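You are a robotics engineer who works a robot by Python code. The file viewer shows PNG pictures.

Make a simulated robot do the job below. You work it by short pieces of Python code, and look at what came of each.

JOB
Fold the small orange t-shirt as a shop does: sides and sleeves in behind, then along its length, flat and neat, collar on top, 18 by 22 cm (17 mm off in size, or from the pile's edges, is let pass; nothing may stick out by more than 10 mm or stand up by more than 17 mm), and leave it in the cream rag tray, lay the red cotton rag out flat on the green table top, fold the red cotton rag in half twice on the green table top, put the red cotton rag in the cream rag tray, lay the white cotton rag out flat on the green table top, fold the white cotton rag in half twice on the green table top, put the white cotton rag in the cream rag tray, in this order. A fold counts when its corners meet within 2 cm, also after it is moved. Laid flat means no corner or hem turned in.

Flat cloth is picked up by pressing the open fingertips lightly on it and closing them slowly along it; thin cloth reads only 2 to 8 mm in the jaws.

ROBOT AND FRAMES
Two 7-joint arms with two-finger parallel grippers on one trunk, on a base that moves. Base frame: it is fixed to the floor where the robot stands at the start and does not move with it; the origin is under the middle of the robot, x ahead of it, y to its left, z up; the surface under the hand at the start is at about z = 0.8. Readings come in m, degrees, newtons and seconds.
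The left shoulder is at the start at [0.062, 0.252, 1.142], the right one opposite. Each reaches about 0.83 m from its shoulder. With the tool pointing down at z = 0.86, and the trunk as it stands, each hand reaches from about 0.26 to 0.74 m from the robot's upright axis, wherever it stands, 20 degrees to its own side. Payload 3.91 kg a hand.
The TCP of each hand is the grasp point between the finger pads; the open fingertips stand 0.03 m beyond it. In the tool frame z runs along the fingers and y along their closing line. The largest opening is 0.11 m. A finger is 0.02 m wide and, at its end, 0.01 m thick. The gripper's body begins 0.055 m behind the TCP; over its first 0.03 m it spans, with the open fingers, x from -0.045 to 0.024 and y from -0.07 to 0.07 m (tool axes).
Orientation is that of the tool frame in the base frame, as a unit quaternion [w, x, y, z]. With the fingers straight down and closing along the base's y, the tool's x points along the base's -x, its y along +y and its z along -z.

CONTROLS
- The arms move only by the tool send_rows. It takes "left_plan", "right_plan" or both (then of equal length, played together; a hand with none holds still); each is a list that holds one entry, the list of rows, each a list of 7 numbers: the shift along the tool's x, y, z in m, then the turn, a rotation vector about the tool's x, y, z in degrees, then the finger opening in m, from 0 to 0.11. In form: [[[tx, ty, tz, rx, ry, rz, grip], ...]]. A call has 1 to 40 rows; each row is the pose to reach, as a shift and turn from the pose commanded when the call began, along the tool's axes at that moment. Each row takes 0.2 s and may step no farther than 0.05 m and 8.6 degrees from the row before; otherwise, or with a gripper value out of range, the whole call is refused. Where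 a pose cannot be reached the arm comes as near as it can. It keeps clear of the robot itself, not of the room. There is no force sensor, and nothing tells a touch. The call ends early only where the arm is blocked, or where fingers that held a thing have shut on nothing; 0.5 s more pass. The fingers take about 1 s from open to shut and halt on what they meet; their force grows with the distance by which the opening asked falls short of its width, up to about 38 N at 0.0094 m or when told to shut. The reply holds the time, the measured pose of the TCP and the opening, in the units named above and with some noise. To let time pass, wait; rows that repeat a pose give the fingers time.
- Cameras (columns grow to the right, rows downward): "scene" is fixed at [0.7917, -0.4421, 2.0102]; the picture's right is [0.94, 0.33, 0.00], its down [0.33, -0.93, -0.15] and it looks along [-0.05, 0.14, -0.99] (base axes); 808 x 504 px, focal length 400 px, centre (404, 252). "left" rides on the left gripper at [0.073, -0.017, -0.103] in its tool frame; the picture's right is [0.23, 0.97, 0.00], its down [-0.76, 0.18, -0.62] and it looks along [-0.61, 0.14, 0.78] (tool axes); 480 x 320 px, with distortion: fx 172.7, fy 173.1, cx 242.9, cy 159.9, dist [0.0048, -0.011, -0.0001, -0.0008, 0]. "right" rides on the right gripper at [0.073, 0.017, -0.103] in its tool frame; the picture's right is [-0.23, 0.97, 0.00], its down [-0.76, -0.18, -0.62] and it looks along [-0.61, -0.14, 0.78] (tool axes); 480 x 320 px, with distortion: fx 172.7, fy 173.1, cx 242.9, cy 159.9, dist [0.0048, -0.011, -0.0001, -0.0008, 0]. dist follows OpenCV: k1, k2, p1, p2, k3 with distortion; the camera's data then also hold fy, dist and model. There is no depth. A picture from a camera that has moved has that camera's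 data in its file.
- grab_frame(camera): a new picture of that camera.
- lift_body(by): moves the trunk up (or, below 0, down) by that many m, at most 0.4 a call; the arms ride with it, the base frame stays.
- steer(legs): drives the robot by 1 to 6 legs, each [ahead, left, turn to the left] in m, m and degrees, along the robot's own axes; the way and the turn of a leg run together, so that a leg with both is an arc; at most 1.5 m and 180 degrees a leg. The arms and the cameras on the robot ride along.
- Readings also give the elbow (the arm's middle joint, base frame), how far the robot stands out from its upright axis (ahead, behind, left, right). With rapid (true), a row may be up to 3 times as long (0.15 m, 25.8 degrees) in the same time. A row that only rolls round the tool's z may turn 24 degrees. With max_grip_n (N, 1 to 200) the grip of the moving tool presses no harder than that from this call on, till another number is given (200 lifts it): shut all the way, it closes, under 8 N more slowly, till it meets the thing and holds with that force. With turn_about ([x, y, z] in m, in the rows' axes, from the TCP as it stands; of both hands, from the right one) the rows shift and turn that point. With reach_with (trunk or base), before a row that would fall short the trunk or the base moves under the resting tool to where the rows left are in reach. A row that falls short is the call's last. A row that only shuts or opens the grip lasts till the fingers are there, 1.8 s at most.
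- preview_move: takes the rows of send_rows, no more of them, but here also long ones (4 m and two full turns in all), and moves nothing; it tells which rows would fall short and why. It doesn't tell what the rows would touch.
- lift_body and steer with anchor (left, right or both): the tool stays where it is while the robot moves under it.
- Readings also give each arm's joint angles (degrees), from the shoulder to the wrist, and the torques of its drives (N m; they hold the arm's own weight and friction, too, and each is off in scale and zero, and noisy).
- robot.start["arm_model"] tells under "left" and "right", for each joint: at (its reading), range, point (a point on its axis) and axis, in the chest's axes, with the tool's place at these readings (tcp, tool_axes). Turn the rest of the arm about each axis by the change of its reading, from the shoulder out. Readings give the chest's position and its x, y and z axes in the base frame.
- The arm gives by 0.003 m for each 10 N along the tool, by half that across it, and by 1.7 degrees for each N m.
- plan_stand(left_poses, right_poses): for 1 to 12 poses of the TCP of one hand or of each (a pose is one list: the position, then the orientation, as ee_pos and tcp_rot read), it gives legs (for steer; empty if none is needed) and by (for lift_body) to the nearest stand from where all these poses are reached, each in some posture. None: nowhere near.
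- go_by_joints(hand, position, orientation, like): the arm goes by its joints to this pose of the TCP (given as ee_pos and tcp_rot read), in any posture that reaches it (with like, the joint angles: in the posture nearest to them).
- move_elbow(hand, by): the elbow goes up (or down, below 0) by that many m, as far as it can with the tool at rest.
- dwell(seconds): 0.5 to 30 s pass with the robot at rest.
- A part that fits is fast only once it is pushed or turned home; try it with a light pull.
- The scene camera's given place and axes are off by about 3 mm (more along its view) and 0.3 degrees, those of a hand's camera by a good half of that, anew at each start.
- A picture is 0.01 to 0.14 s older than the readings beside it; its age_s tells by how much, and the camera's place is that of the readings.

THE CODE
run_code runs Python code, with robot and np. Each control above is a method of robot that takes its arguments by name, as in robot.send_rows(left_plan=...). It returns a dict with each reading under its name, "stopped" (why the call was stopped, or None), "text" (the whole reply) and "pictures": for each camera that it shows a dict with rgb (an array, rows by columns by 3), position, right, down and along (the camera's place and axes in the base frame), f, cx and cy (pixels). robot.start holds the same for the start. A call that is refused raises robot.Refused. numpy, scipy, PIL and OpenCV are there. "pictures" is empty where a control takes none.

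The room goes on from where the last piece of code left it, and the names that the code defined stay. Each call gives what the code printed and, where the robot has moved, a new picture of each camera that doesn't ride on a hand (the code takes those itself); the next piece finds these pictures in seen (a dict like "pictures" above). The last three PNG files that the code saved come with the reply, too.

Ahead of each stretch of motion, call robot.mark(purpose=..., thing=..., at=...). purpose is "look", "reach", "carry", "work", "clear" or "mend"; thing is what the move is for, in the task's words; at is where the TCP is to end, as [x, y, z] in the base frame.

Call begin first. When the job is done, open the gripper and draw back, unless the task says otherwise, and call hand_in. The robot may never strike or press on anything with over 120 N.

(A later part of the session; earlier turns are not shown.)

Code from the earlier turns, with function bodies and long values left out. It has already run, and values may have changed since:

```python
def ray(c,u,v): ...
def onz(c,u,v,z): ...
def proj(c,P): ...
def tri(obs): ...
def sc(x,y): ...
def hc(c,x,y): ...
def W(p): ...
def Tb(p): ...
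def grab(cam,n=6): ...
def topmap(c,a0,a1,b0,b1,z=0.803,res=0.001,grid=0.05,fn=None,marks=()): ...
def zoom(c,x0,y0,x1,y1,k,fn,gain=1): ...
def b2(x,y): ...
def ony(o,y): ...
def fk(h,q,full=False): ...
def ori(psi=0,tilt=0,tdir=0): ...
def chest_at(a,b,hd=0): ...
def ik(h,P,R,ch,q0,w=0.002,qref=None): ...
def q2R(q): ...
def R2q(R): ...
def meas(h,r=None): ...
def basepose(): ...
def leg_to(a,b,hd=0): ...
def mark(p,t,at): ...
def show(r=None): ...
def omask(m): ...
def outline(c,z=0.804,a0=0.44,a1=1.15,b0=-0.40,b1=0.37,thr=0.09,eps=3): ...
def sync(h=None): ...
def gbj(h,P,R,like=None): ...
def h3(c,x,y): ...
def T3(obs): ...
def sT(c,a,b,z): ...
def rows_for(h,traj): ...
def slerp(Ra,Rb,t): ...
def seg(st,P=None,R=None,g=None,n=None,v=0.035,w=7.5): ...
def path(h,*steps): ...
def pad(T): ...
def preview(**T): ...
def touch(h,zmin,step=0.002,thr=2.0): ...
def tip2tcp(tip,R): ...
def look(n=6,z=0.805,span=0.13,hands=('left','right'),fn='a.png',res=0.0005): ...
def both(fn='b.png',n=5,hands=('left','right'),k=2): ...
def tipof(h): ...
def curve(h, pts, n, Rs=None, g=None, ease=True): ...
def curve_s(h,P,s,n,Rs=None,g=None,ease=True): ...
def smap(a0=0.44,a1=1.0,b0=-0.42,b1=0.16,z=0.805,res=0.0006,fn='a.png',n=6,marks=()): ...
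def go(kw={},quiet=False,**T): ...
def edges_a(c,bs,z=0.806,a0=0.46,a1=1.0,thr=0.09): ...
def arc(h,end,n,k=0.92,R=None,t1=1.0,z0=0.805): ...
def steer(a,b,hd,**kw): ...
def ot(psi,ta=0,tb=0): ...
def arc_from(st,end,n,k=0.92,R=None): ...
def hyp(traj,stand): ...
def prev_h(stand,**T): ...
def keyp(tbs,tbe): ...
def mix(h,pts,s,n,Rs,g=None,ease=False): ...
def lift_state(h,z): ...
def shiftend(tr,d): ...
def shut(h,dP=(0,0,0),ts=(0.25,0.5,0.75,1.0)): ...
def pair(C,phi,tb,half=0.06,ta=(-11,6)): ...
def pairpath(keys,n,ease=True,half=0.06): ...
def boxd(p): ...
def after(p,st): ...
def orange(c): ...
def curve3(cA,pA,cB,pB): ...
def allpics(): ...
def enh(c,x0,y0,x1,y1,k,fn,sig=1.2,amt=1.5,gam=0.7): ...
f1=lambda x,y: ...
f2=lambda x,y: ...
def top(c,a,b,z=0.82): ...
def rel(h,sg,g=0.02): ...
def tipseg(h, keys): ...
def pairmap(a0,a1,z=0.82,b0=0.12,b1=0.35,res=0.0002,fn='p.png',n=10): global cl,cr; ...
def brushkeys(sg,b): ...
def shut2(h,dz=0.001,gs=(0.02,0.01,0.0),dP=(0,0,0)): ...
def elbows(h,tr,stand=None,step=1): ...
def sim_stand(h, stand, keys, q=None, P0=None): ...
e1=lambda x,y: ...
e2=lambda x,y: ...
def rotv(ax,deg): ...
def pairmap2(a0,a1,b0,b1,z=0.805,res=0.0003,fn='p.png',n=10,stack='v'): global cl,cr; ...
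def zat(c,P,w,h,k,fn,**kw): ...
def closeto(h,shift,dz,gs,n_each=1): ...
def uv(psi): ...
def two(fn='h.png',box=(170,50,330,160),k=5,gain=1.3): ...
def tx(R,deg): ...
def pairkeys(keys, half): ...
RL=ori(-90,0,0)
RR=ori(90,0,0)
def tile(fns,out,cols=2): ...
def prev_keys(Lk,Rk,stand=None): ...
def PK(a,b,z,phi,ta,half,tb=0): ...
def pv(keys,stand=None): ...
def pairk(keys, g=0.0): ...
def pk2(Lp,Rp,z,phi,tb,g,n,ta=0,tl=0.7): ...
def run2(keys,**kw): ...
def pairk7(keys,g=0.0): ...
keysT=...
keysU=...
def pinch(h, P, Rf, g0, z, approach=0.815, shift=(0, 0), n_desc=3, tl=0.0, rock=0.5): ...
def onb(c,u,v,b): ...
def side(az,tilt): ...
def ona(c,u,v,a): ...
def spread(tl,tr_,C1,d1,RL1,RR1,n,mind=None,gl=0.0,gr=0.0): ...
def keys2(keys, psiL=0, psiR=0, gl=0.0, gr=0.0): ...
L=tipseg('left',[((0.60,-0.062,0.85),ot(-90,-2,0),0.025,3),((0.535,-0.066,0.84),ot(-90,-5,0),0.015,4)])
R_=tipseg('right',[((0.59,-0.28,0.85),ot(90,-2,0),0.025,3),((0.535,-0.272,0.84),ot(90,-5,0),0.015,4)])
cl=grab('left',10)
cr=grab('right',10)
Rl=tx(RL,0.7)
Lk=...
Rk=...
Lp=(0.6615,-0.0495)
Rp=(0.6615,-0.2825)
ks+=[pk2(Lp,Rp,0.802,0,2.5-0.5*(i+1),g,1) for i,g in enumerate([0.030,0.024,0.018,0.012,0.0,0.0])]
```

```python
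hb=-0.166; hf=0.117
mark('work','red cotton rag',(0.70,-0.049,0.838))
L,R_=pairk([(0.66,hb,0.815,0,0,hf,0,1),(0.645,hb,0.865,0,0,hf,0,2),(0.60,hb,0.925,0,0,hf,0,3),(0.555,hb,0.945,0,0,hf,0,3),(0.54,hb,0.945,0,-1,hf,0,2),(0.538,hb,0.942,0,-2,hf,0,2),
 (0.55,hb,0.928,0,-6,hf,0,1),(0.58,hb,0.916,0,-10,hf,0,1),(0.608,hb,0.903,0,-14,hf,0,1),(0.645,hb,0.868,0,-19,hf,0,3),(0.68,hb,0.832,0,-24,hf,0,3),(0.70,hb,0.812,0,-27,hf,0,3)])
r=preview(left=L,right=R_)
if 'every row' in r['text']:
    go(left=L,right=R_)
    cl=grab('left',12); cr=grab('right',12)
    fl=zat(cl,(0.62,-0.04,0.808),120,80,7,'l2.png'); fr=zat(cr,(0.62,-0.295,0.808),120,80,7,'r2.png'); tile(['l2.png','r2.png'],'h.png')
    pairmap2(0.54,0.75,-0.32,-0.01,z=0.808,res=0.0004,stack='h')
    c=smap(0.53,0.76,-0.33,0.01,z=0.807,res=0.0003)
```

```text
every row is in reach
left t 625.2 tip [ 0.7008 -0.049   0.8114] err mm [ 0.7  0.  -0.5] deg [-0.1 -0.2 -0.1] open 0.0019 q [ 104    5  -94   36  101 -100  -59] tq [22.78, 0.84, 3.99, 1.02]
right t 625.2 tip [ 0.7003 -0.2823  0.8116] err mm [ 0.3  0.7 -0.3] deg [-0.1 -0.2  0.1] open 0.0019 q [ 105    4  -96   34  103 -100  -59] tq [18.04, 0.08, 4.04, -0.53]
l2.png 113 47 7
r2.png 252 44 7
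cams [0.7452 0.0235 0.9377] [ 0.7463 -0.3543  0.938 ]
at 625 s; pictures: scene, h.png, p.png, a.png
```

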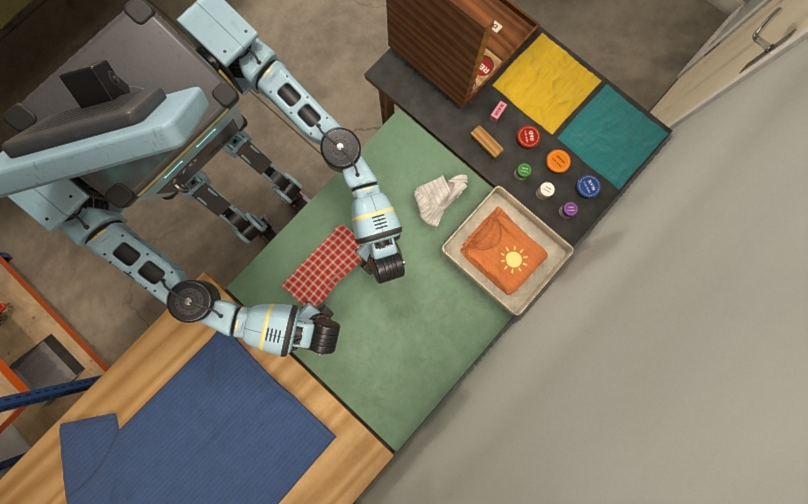

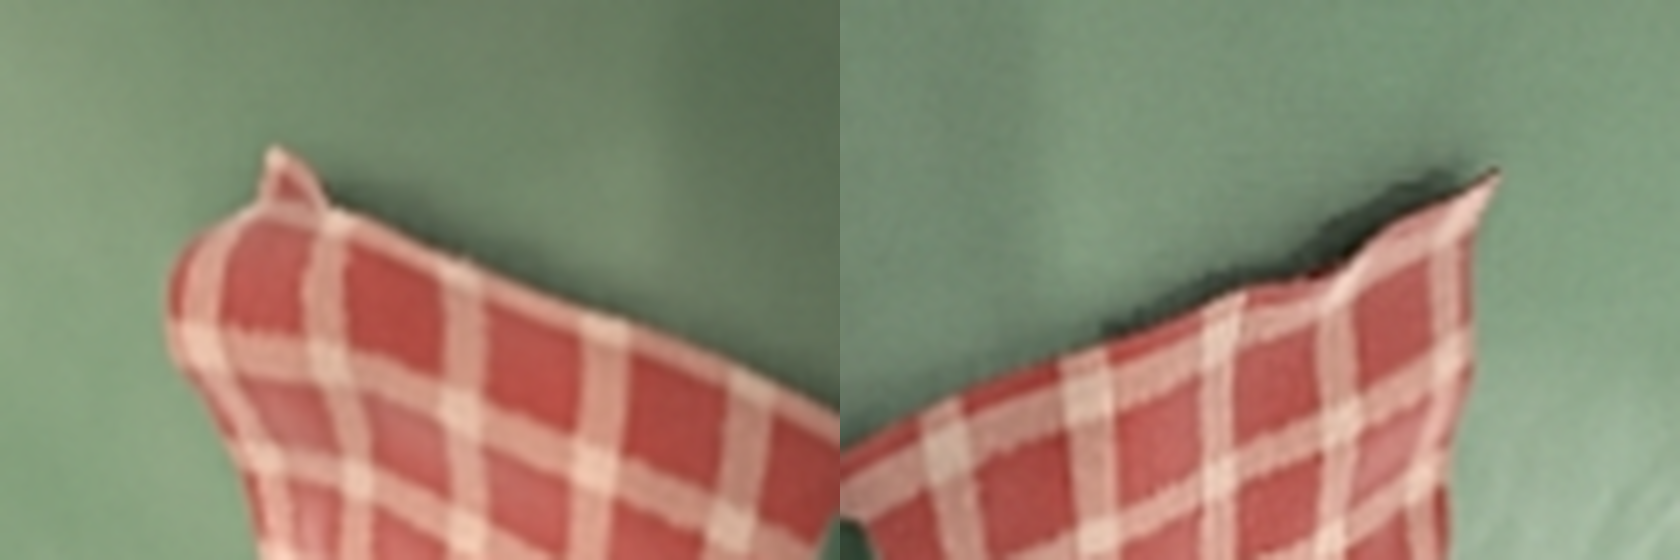

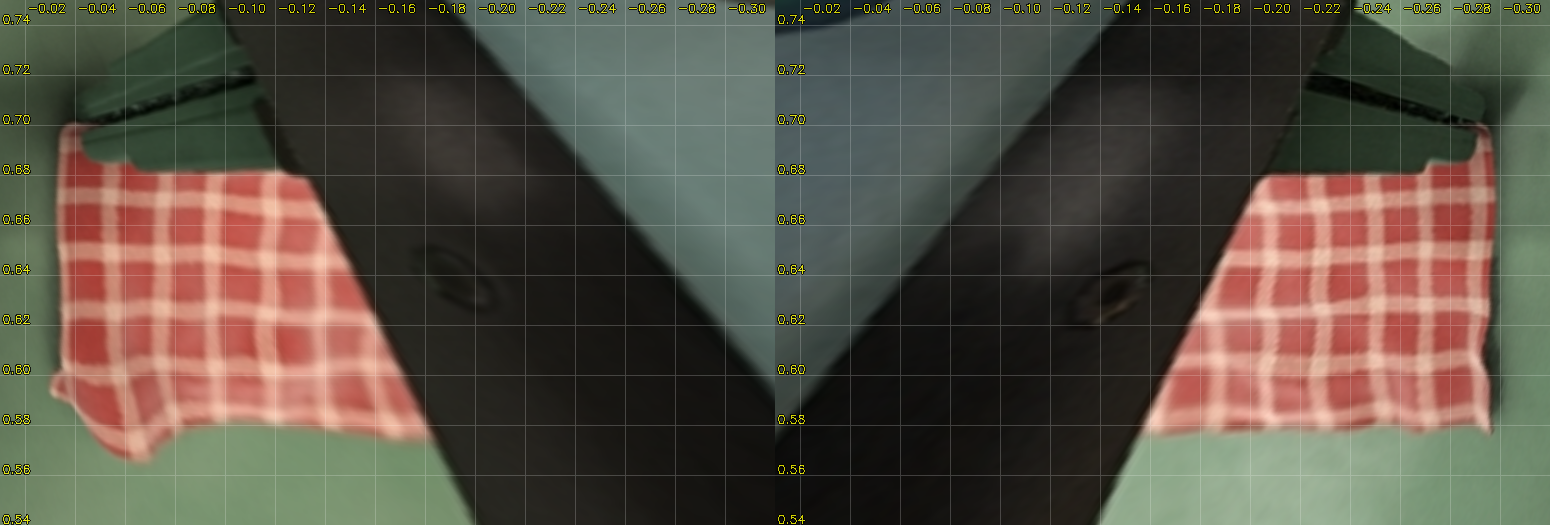

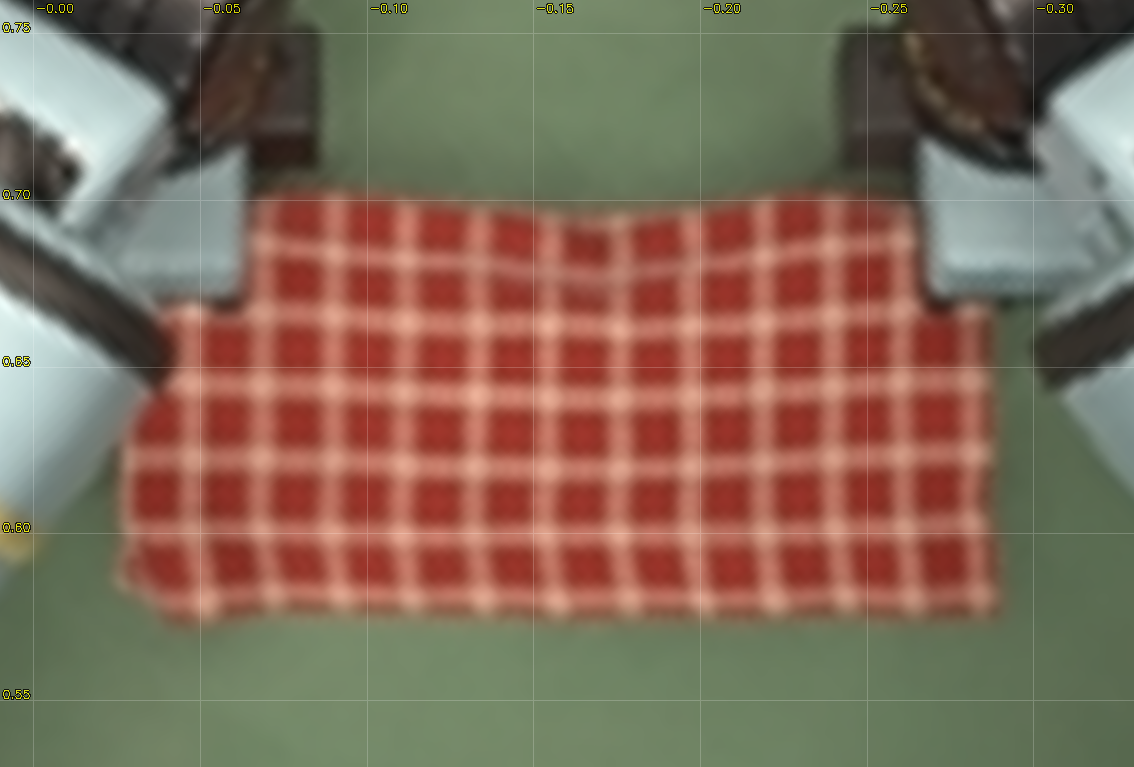

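```python
import inspect, time
show()
print(hb,hf)
print(keysT); print(keysU)
```

```text
t 625.2 stopped None base [ 0.141 -0.17   0.   ] chest [ 0.184 -0.169  1.155]
  left [ 0.7143 -0.049   0.8382] z [-0.45 -0.   -0.89] x [ 0.  1. -0.] open 0.0019 q [104.1, 5.2, -94.3, 36.0, 101.3, -100.3, -58.7] elb [0.53 0.08 1.08]
  right [ 0.7139 -0.2823  0.8384] z [-0.45 -0.   -0.89] x [ 0. -1.  0.] open 0.0019 q [104.6, 3.7, -96.0, 34.5, 102.9, -100.1, -58.9] elb [ 0.53 -0.41  1.08]
-0.166 0.117
[(0.9, 0.15, 1.008, 9, 33, 0.0513, 4, 3), (0.985, 0.205, 1.0, 2, 44, 0.0513, 4, 4), (1.045, 0.215, 0.975, 0, 52, 0.0513, 4, 3), (1.062, 0.215, 0.958, 0, 54, 0.0513, 4, 2), (1.058, 0.215, 0.946, 0, 53, 0.0513, 4, 2), (1.028, 0.215, 0.933, 0, 50, 0.0513, 4, 1), (1.0, 0.215, 0.921, 0, 47, 0.0513, 4, 1), (0.968, 0.215, 0.886, 0, 43, 0.0513, 4, 3), (0.943, 0.215, 0.857, 0, 39, 0.0513, 4, 3), (0.93, 0.215, 0.845, 0, 36, 0.0513, 4, 2)]
[(0.945, 0.215, 0.868, 0, 39, 0.0513, 4, 2), (0.975, 0.215, 0.92, 0, 44, 0.0513, 4, 2), (0.995, 0.21, 0.99, 0, 46, 0.0513, 4, 3), (0.985, 0.19, 1.05, 4, 45, 0.0513, 4, 3), (0.93, 0.14, 1.07, 10, 39, 0.0513, 4, 3), (0.87, 0.1, 1.07, 13.8, 34, 0.0513, 4, 3)]
at 625 s; pictures: none, as the robot has not moved
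```

```python
mark('clear','red cotton rag',(0.714,hb,0.84))
L,R=pairk([(0.7025,hb,0.815,0,-27,hf,0,2,0.014),(0.706,hb,0.82,0,-27,hf,0,2,0.02),(0.714,hb,0.84,0,-25,hf,0,2,0.024)])
go(left=L,right=R)
smap(0.5,0.8,-0.35,0.02,res=0.0004,fn='a.png',n=10)
pairmap2(0.55,0.73,-0.32,-0.01,res=0.0004)
```

```text
left t 626.8 tip [ 0.7149 -0.0492  0.8398] err mm [ 1.  -0.2 -0.2] deg [-0.2  0.2 -0.1] open 0.024 q [ 107    4  -93   34  101 -102  -60] tq [23.36, 0.14, 4.2, 0.57]
right t 626.8 tip [ 0.7145 -0.2831  0.8394] err mm [ 0.5 -0.  -0.6] deg [-0.1 -0.   0.1] open 0.024 q [ 107    3  -95   33  102 -102  -59] tq [18.29, -0.26, 4.55, -0.27]
cams [0.7562 0.0233 0.9675] [ 0.7563 -0.3549  0.967 ]
at 627 s; pictures: scene, a.png, p.png
```

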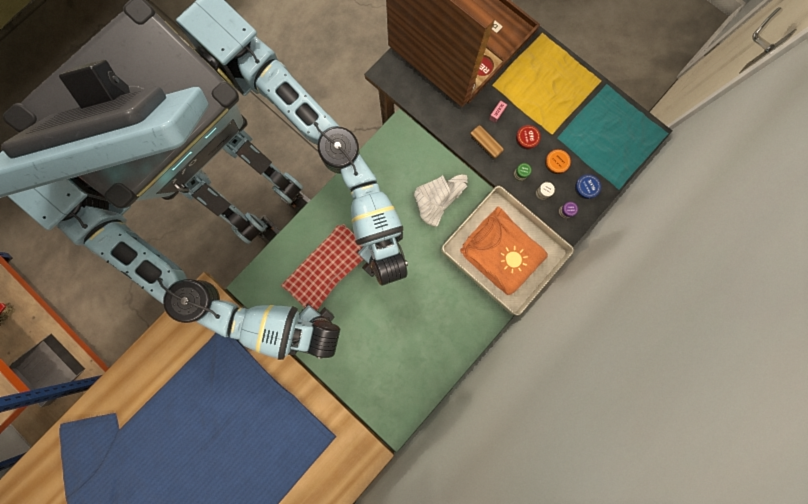

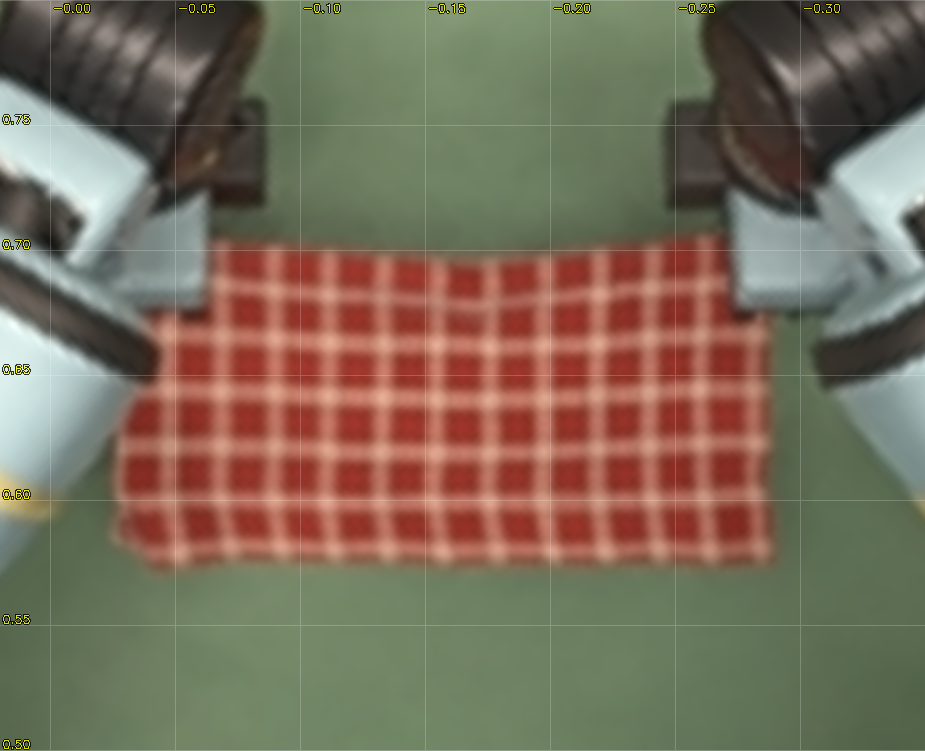

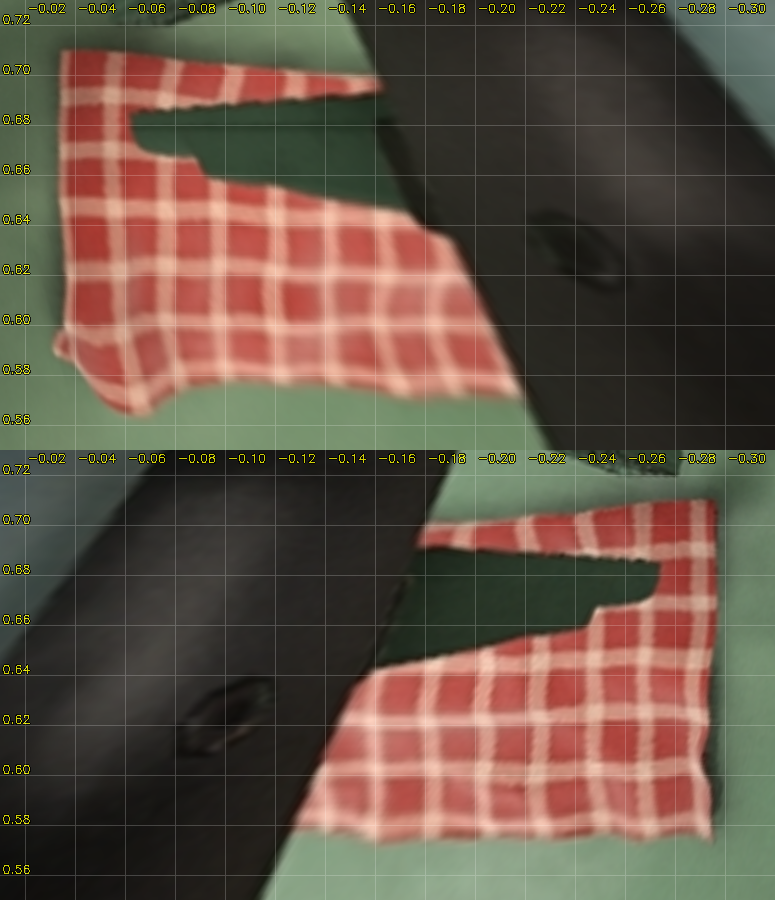

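```python
f1=zat(cl,(0.585,-0.04,0.807),64,48,14,'l.png')
cs=grab('scene',16)
f2=zat(cs,(0.585,-0.04,0.807),40,30,22,'s.png')
for k in ['position','right','down','along']: print(k, cl[k])
```

```text
l.png 124 44 14
s.png 320 212 22
position [ 0.7047 -0.2753  0.9675]
right [ 0.8984 -0.1388 -0.4167]
down [ 0.0938 -0.8662  0.4908]
along [-0.4291 -0.4801 -0.7652]
at 627 s; pictures: l.png, s.png
```

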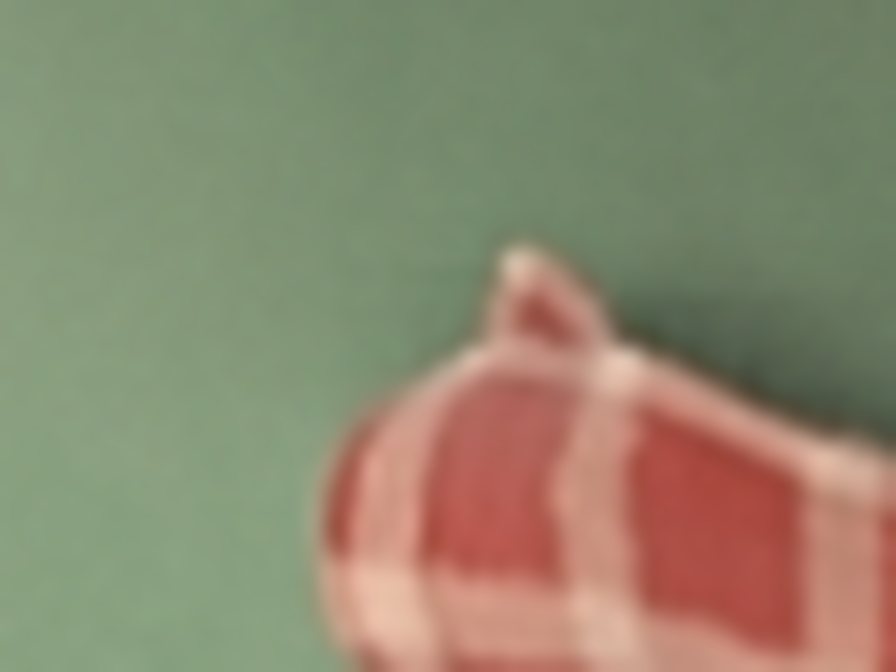

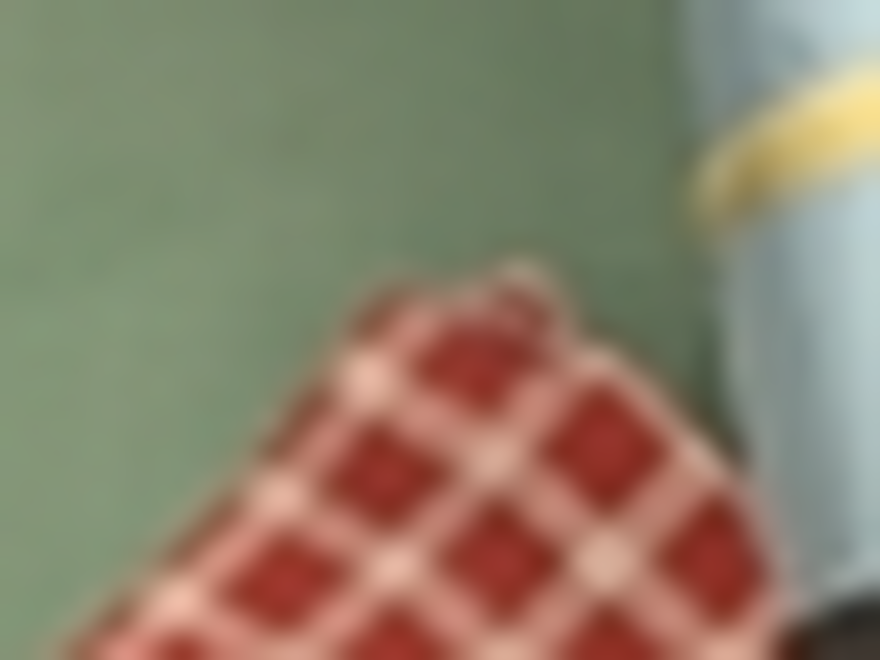

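```python
mb=-0.1655
ks=[(0.70,hb,0.855,-20,-18,0.105,1),(0.675,hb,0.862,-45,-10,0.085,3),(0.65,mb,0.856,-70,-4,0.066,4),(0.638,mb,0.842,-90,0,0.052,5),(0.638,mb,0.8036,-90,0,0.052,5),(0.645,mb,0.94,-88,0,0.052,5),(0.70,mb,0.95,-55,4,0.052,5),(0.75,mb,0.95,-20,8,0.052,4),(0.778,mb,0.94,0,12,0.052,4),(0.705,mb,0.903,0,15,0.052,4),(0.61,mb,0.814,0,22,0.052,4)]
pv(ks)
```

```text
every row is in reach
at 627 s; pictures: scene
```

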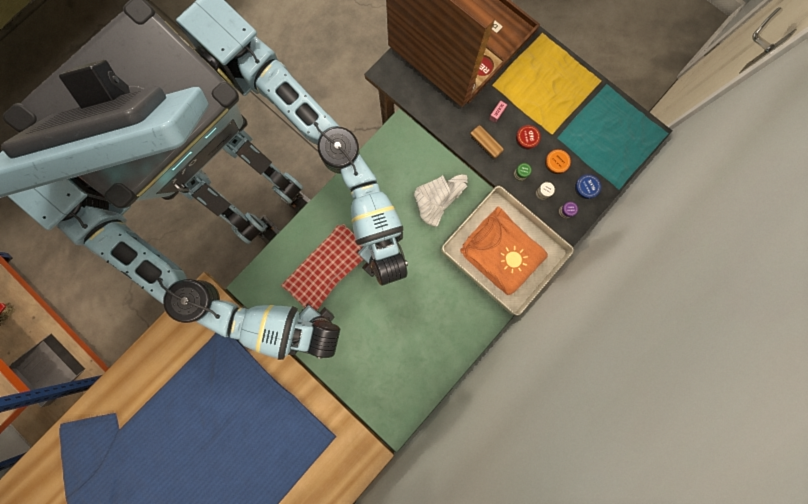

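```python
mark('reach','red cotton rag',(0.638,mb,0.8336))
L,R=pairk([(0.70,hb,0.855,-20,-18,0.105,1,3,0.03),(0.675,hb,0.862,-45,-10,0.085,3,4,0.036),(0.65,mb,0.856,-70,-4,0.066,4,4,0.042),(0.638,mb,0.842,-90,0,0.052,5,4,0.042)])
go(left=L,right=R); show()
pairmap2(0.55,0.73,-0.32,-0.01,res=0.0004)
```

```text
left t 630.3 tip [ 0.6904 -0.1653  0.8415] err mm [ 0.5  0.2 -0.5] deg [0.  0.1 0. ] open 0.042 q [ 109    5  -95   65   91  -85 -120] tq [21.35, 0.81, 7.21, 0.75]
right t 630.3 tip [ 0.5866 -0.1652  0.8418] err mm [ 0.5  0.3 -0.2] deg [ 0.  -0.1 -0.1] open 0.042 q [ 114   12 -103  101   80  -78   90] tq [13.63, 0.53, 7.74, -0.04]
t 630.3 stopped None base [ 0.141 -0.17   0.   ] chest [ 0.184 -0.169  1.156]
  left [ 0.6931 -0.1653  0.8714] z [-0.09  0.   -1.  ] x [ 1.    0.   -0.09] open 0.042 q [109.0, 5.3, -94.9, 65.0, 90.6, -84.7, -120.2] elb [0.53 0.08 1.1 ]
  right [ 0.5839 -0.1652  0.8717] z [ 0.09 -0.   -1.  ] x [-1.    0.   -0.09] open 0.042 q [113.8, 12.5, -102.6, 101.0, 80.1, -77.6, 90.4] elb [ 0.53 -0.46  1.13]
cams [ 0.7742 -0.1488  0.9675] [ 0.5032 -0.148   0.9674]
at 630 s; pictures: scene, p.png
```

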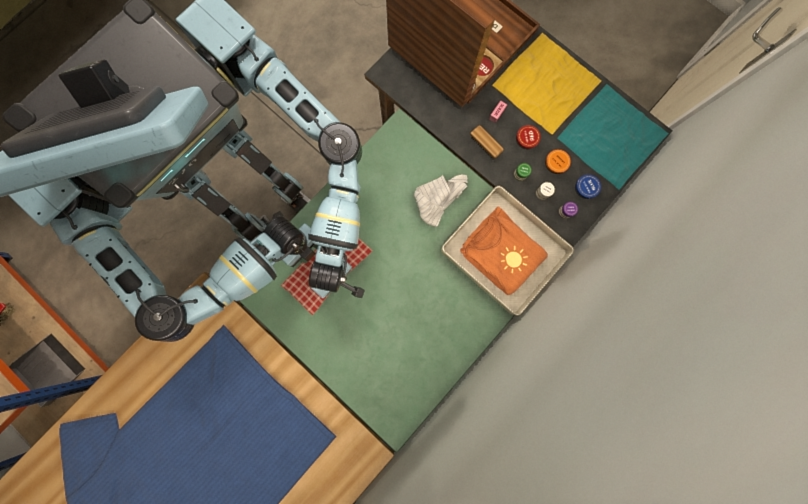

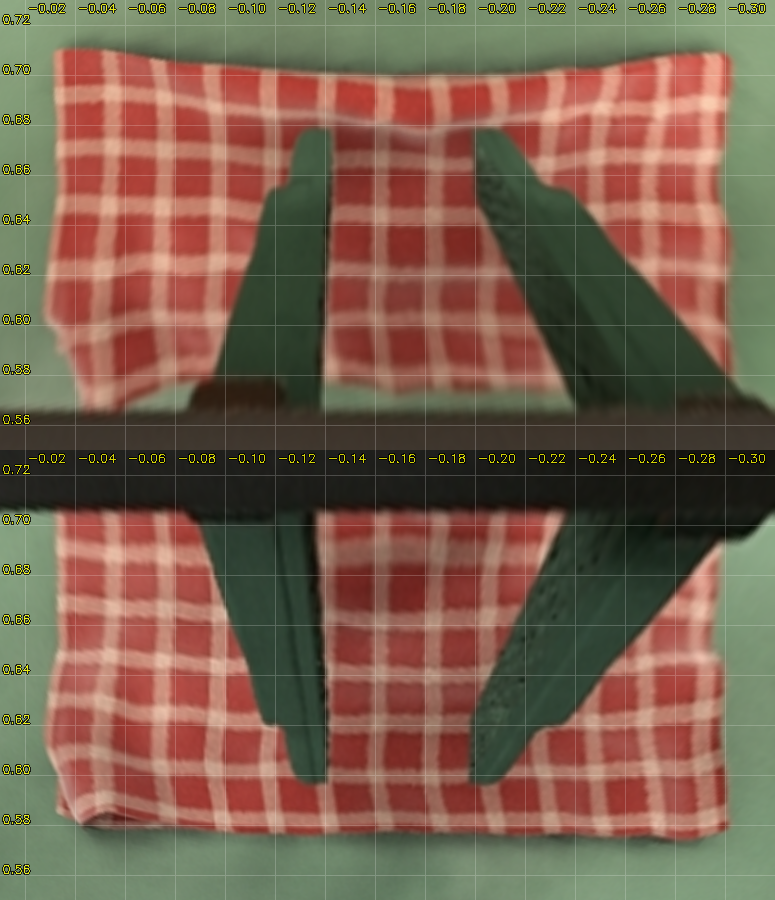

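```python
f1=zat(cr,(0.585,-0.04,0.807),64,48,12,'l.png')
f2=zat(cr,(0.585,-0.29,0.807),64,48,12,'r.png')
```

```text
l.png 343 55 12
r.png 100 110 12
at 630 s; pictures: l.png, r.png
```

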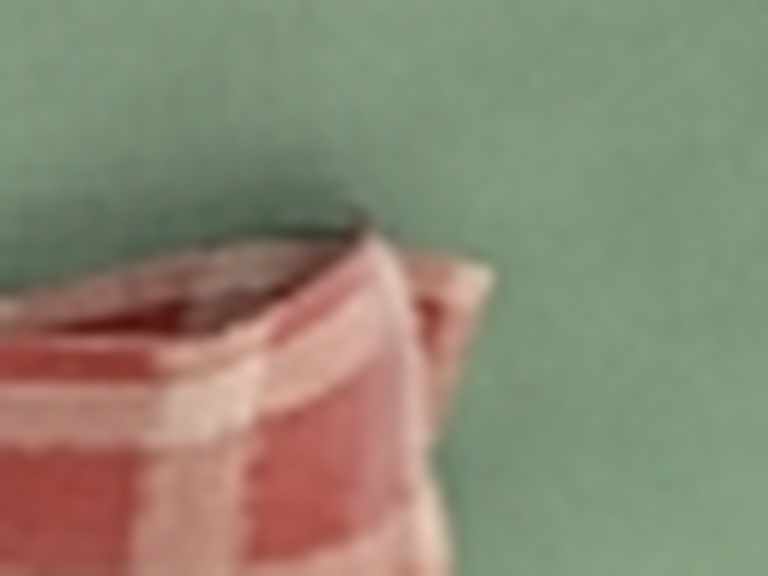

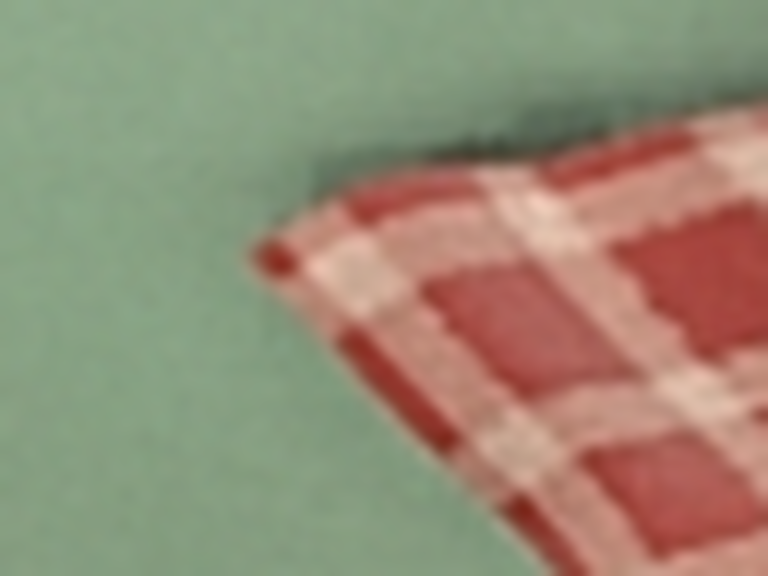

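```python
mb=-0.168
Lp=(0.690,mb); Rp=(0.588,mb)
mark('reach','red cotton rag',(0.639,mb,0.8336))
keys=[pk2(Lp,Rp,0.815,-90,5,0.042,2),pk2(Lp,Rp,0.8036,-90,5,0.042,3)]
for i,g in enumerate([0.036,0.030,0.024,0.018,0.012,0.0,0.0]):
    keys.append(pk2(Lp,Rp,0.8036,-90,5-0.15*(i+1),g,1))
keys.append(keys[-1])
run2(keys,kw=dict(max_grip_n=25))
cs=both('b.png')
```

```text
left t 633.5 tip [ 0.6903 -0.1683  0.805 ] err mm [ 0.2 -0.3  1.4] deg [-0.2 -0.2  0. ] open 0.0024 q [ 106    4  -96   63   87  -82 -120] tq [20.27, 0.16, 6.14, 1.02]
right t 633.5 tip [ 0.5882 -0.1677  0.8045] err mm [0.2 0.1 0.9] deg [0.4 0.1 0. ] open 0.0019 q [ 110   12 -104   98   78  -75   88] tq [12.79, -0.23, 6.87, 0.07]
at 634 s; pictures: scene, b.png
```

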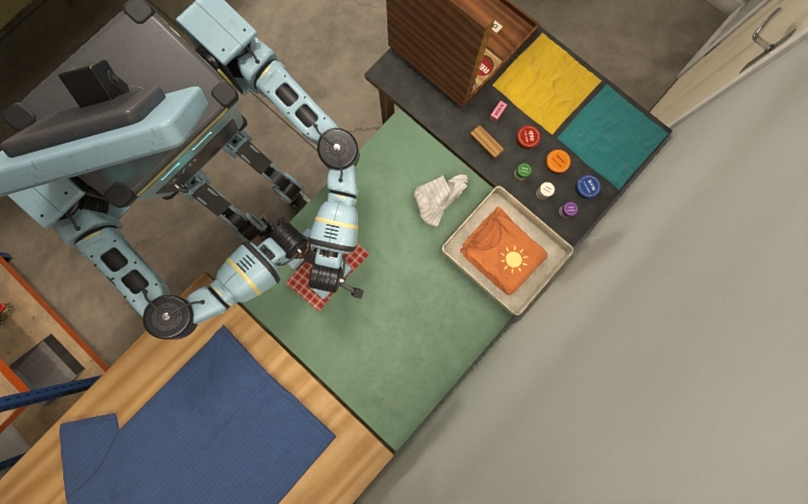

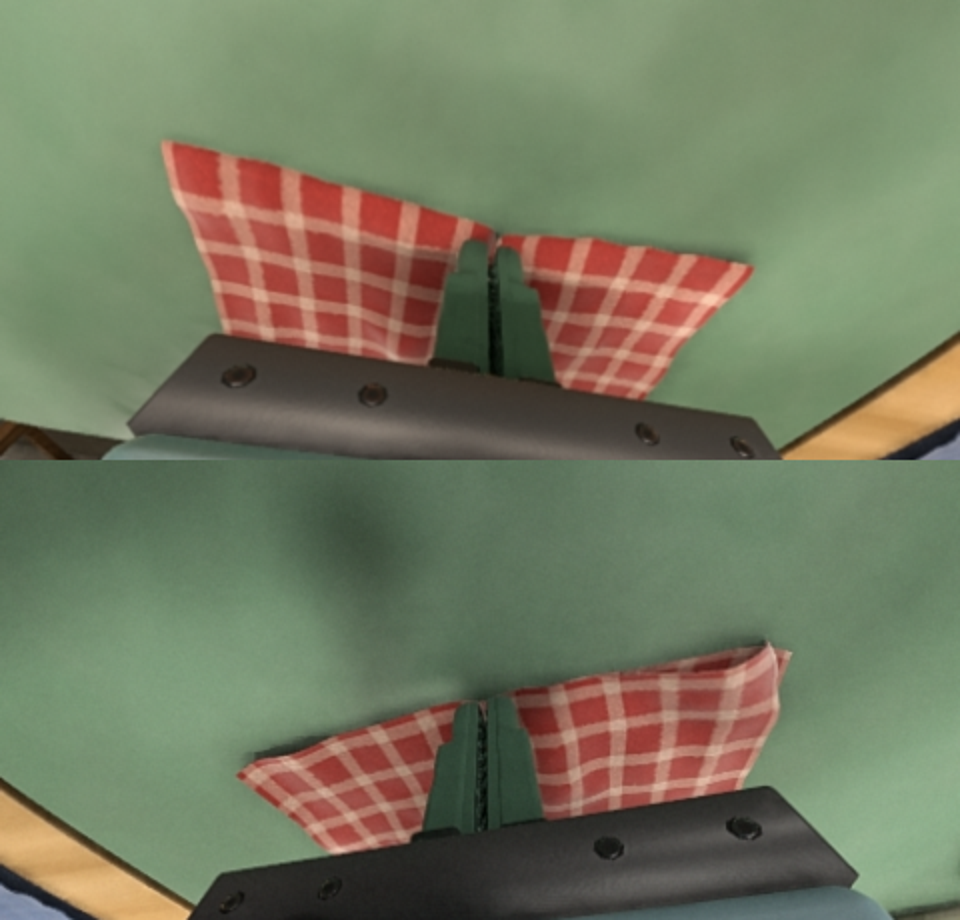

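```python
pairmap2(0.55,0.73,-0.32,-0.01,res=0.0004)
mark('work','red cotton rag',(0.639,mb,0.89))
keys=[pk2(Lp,Rp,0.82,-90,4,0.0,2),pk2(Lp,Rp,0.86,-90,4,0.0,2)]
run2(keys)
cs=both('b.png')
```

```text
cams [ 0.7708 -0.1529  0.9332] [ 0.5074 -0.1512  0.9321]
left t 634.7 tip [ 0.6903 -0.1676  0.8598] err mm [ 0.2  0.4 -0.2] deg [-0.1 -0.2  0. ] open 0.0024 q [ 111    6  -95   67   91  -86 -118] tq [21.94, 0.02, 7.48, 0.48]
right t 634.7 tip [ 0.5882 -0.1679  0.8602] err mm [ 0.2 -0.1  0.2] deg [0.4 0.1 0.1] open 0.0019 q [ 115   13 -101  101   83  -79   88] tq [14.17, 0.14, 7.75, -0.56]
at 635 s; pictures: scene, p.png, b.png
```

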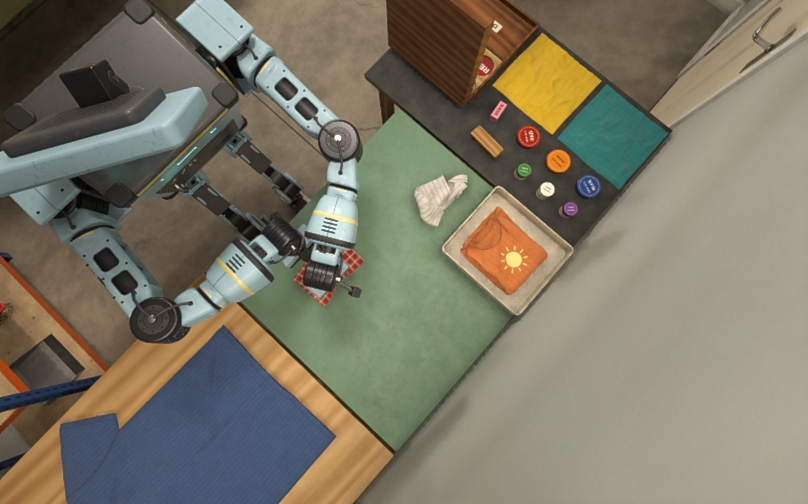

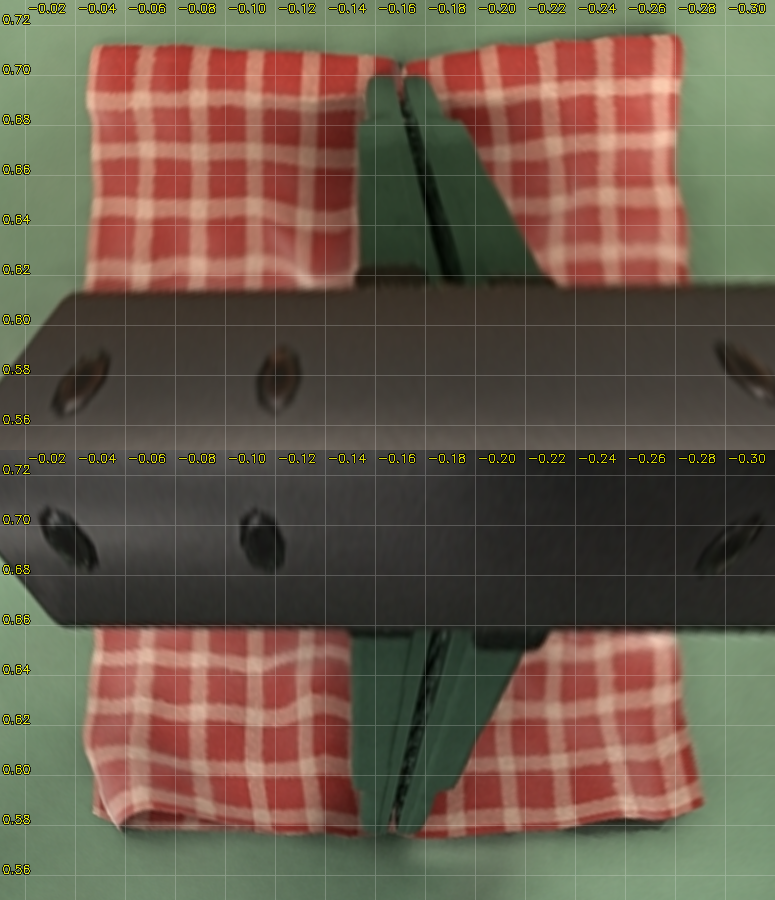

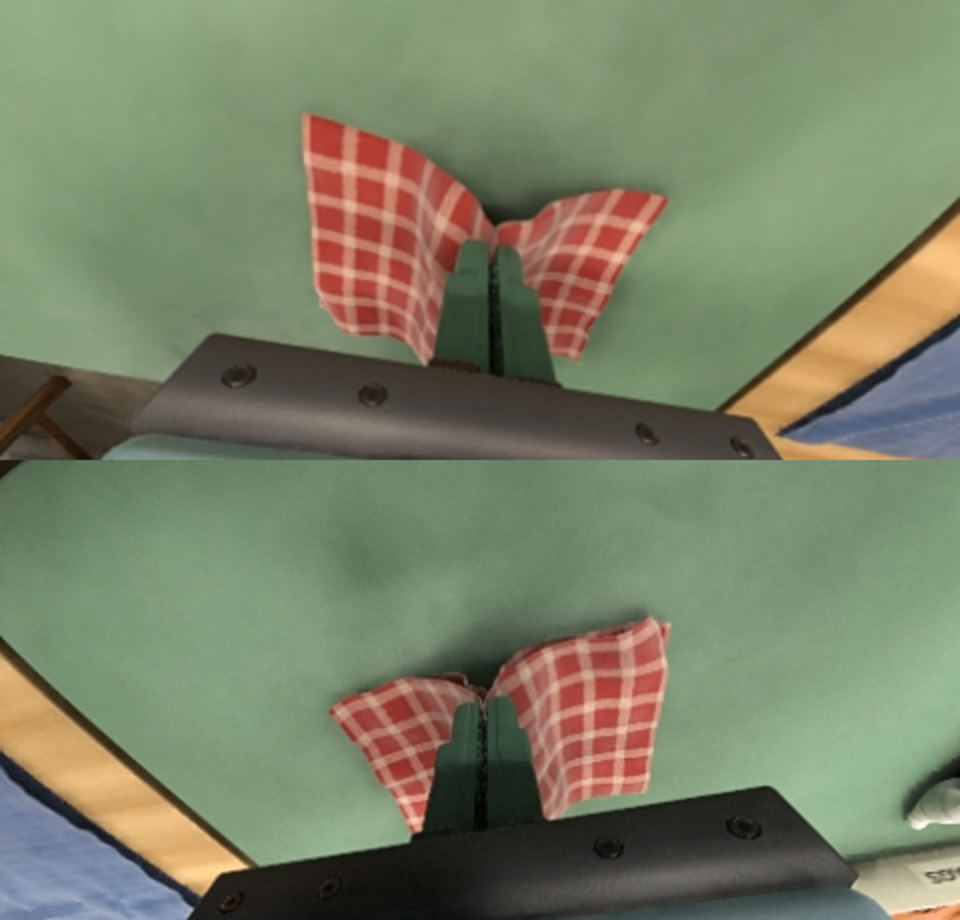

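```python
cr=grab('right',12); enh(cr,160,65,345,150,6,'r.png',amt=0.6,gam=0.8)
```

```text
at 635 s; pictures: r.png
```

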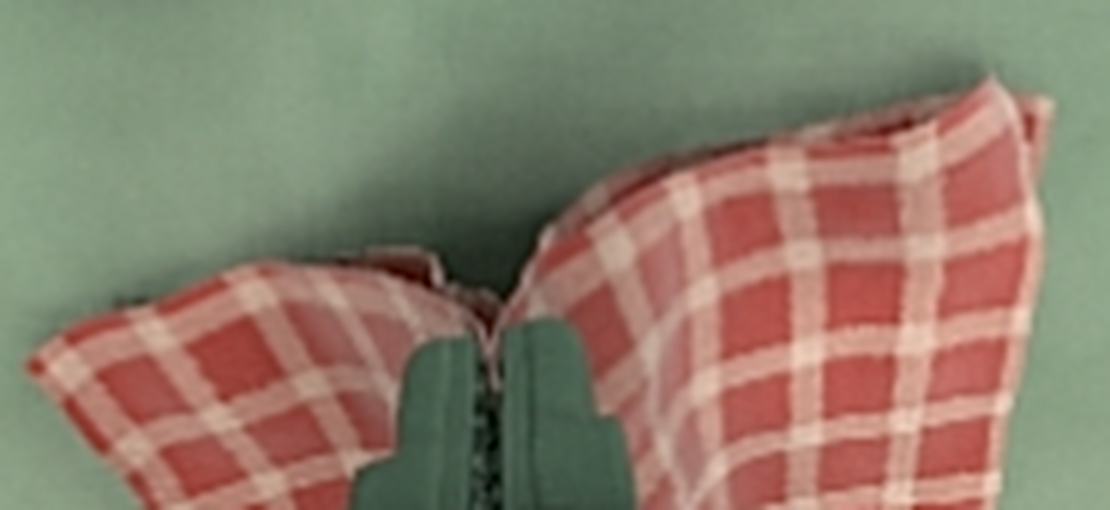

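```python
def pkc(a,b,z,phi,ta,half,tb,g,n):
    l,r=PK(a,b,z,phi,ta,half,tb)
    return (l[0],tx(l[1],0.7),g,n),(r[0],r[1],g,n)
h2=0.051
mark('work','red cotton rag',(0.66,mb,0.975))
run2([pkc(0.64,mb,0.915,-90,0,h2,4,0.0,3),pkc(0.65,mb,0.945,-85,1,h2,4,0.0,3)])
cs=both('b.png')
```

```text
left t 636.4 tip [ 0.7011 -0.163   0.9446] err mm [ 0.4  0.5 -0.4] deg [0.2 0.1 0.1] open 0.0024 q [ 118    6  -91   66   96  -92 -115] tq [21.7, 0.3, 7.31, -0.35]
right t 636.4 tip [ 0.5999 -0.1723  0.9448] err mm [ 0.8  0.2 -0.2] deg [-0.   0.2 -0.1] open 0.0019 q [123  14 -95 100  92 -86  81] tq [13.89, -0.05, 7.66, -1.2]
at 637 s; pictures: scene, b.png
```

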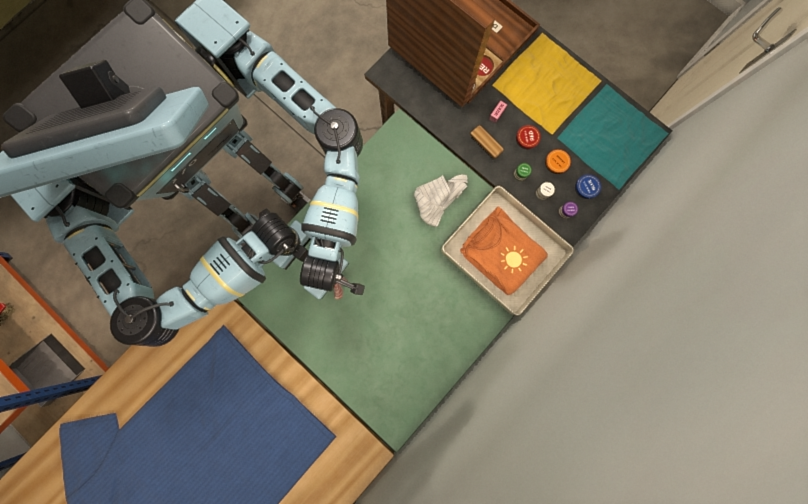

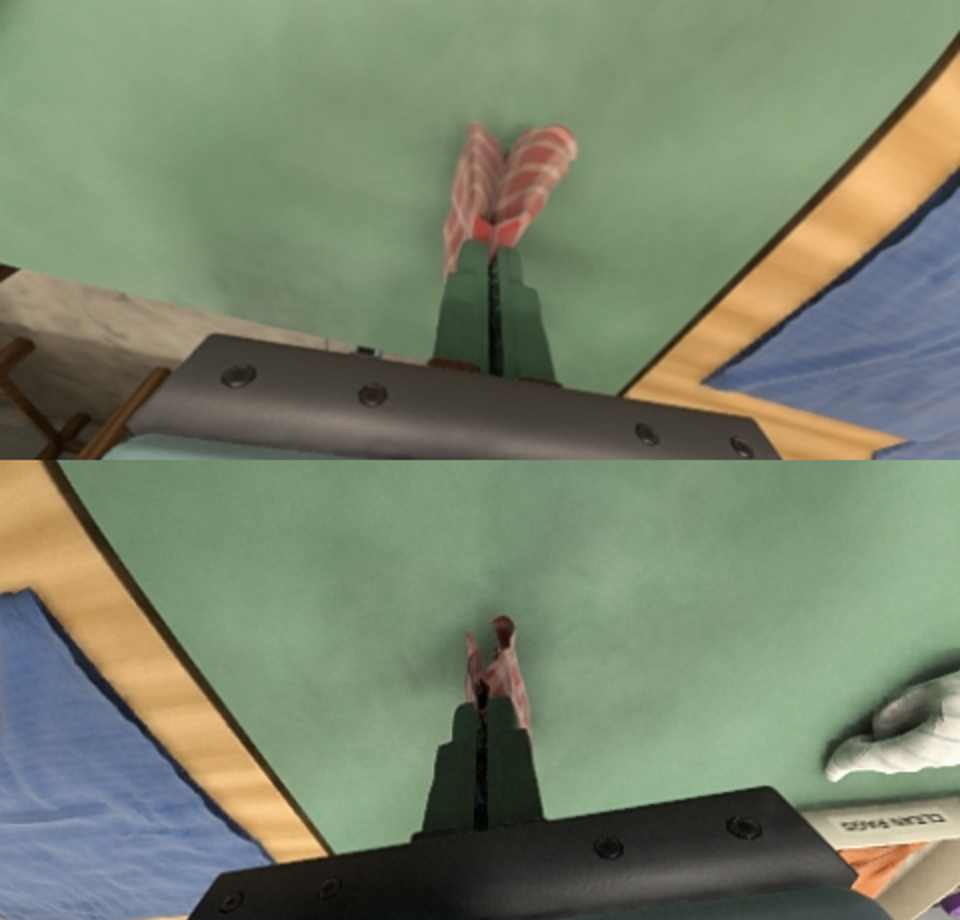

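```python
cr=grab('right',14); enh(cr,212,65,282,140,12,'r.png',amt=0.6,gam=0.7)
cl=grab('left',14); enh(cl,212,50,302,140,10,'l.png',amt=0.6,gam=0.8)
```

```text
at 637 s; pictures: r.png, l.png
```

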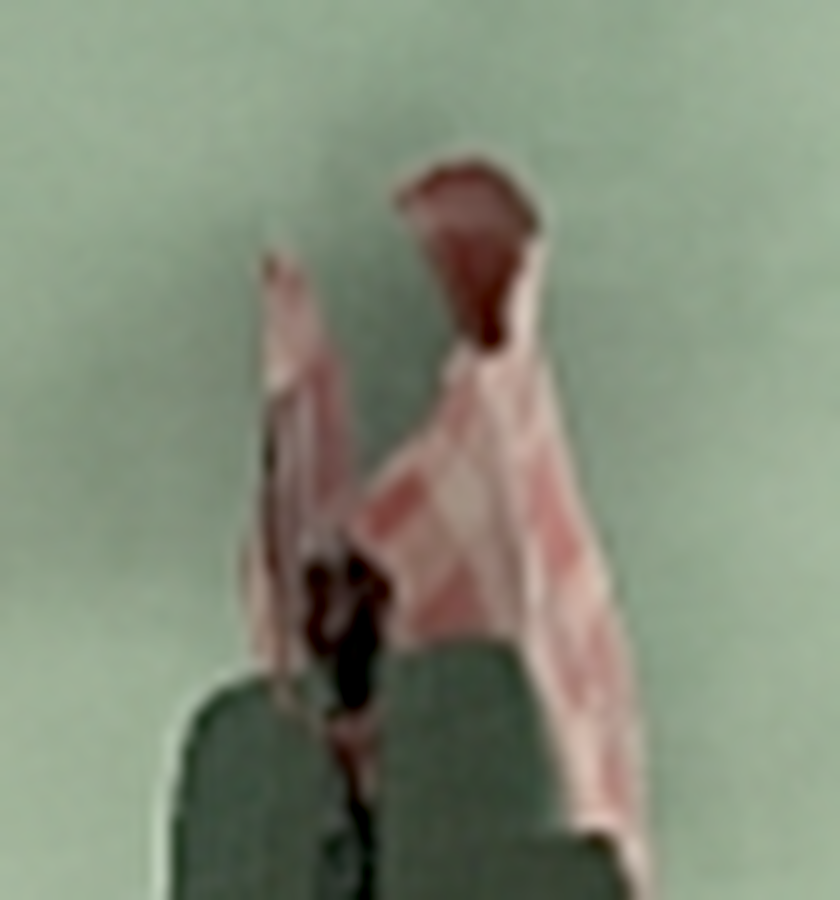

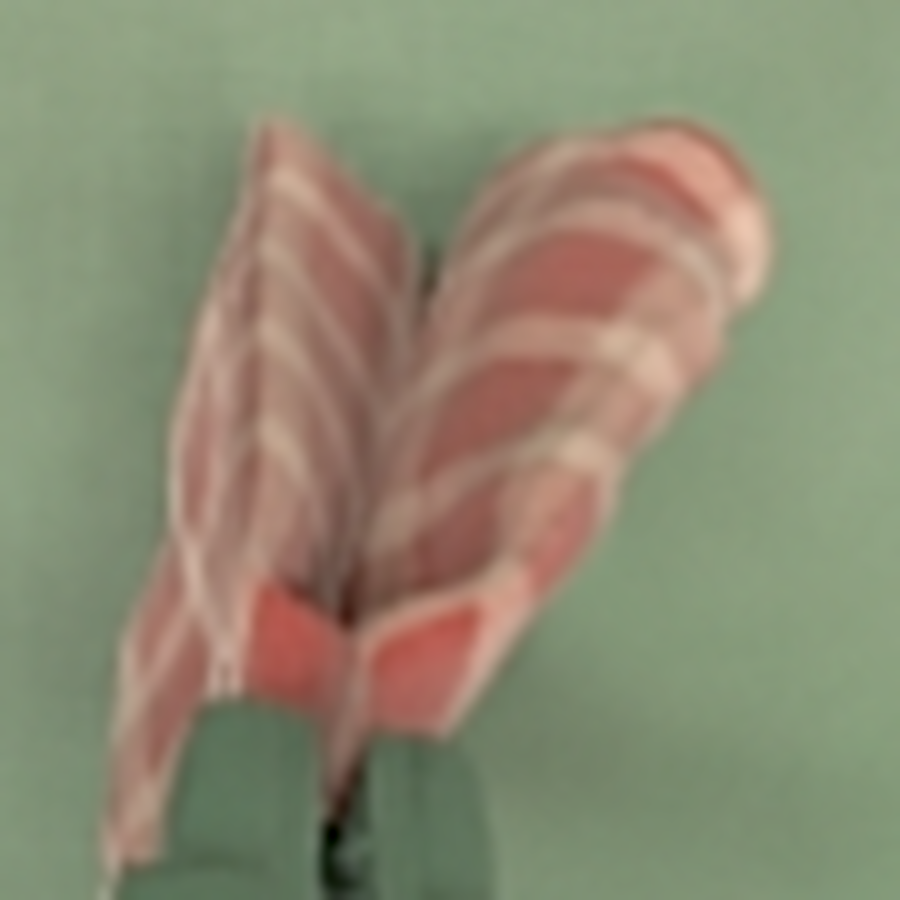

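```python
mark('work','red cotton rag',(0.60,mb,0.842))
keys=[pkc(0.70,mb,0.95,-58,4,h2,4,0.0,4),pkc(0.75,mb,0.948,-25,8,h2,4,0.0,5),pkc(0.778,mb,0.94,0,12,h2,4,0.0,4),
      pkc(0.768,mb,0.926,0,12,h2,4,0.0,2),pkc(0.737,mb,0.914,0,13,h2,4,0.0,2),pkc(0.705,mb,0.903,0,15,h2,4,0.0,2)]
run2(keys)
cs=both('b.png')
```

```text
left t 641.5 tip [ 0.7052 -0.1166  0.9028] err mm [ 0.4  0.5 -0.2] deg [-0.   0.3 -0.1] open 0.0024 q [117  22 -97  92  78 -76 -18] tq [20.18, 1.14, 8.46, 0.37]
right t 641.5 tip [ 0.7053 -0.2189  0.9025] err mm [ 0.4  0.1 -0.5] deg [ 0.   0.2 -0. ] open 0.0019 q [118  21 -98  93  78 -74 -17] tq [15.76, 0.54, 8.05, -0.56]
at 642 s; pictures: scene, b.png
```

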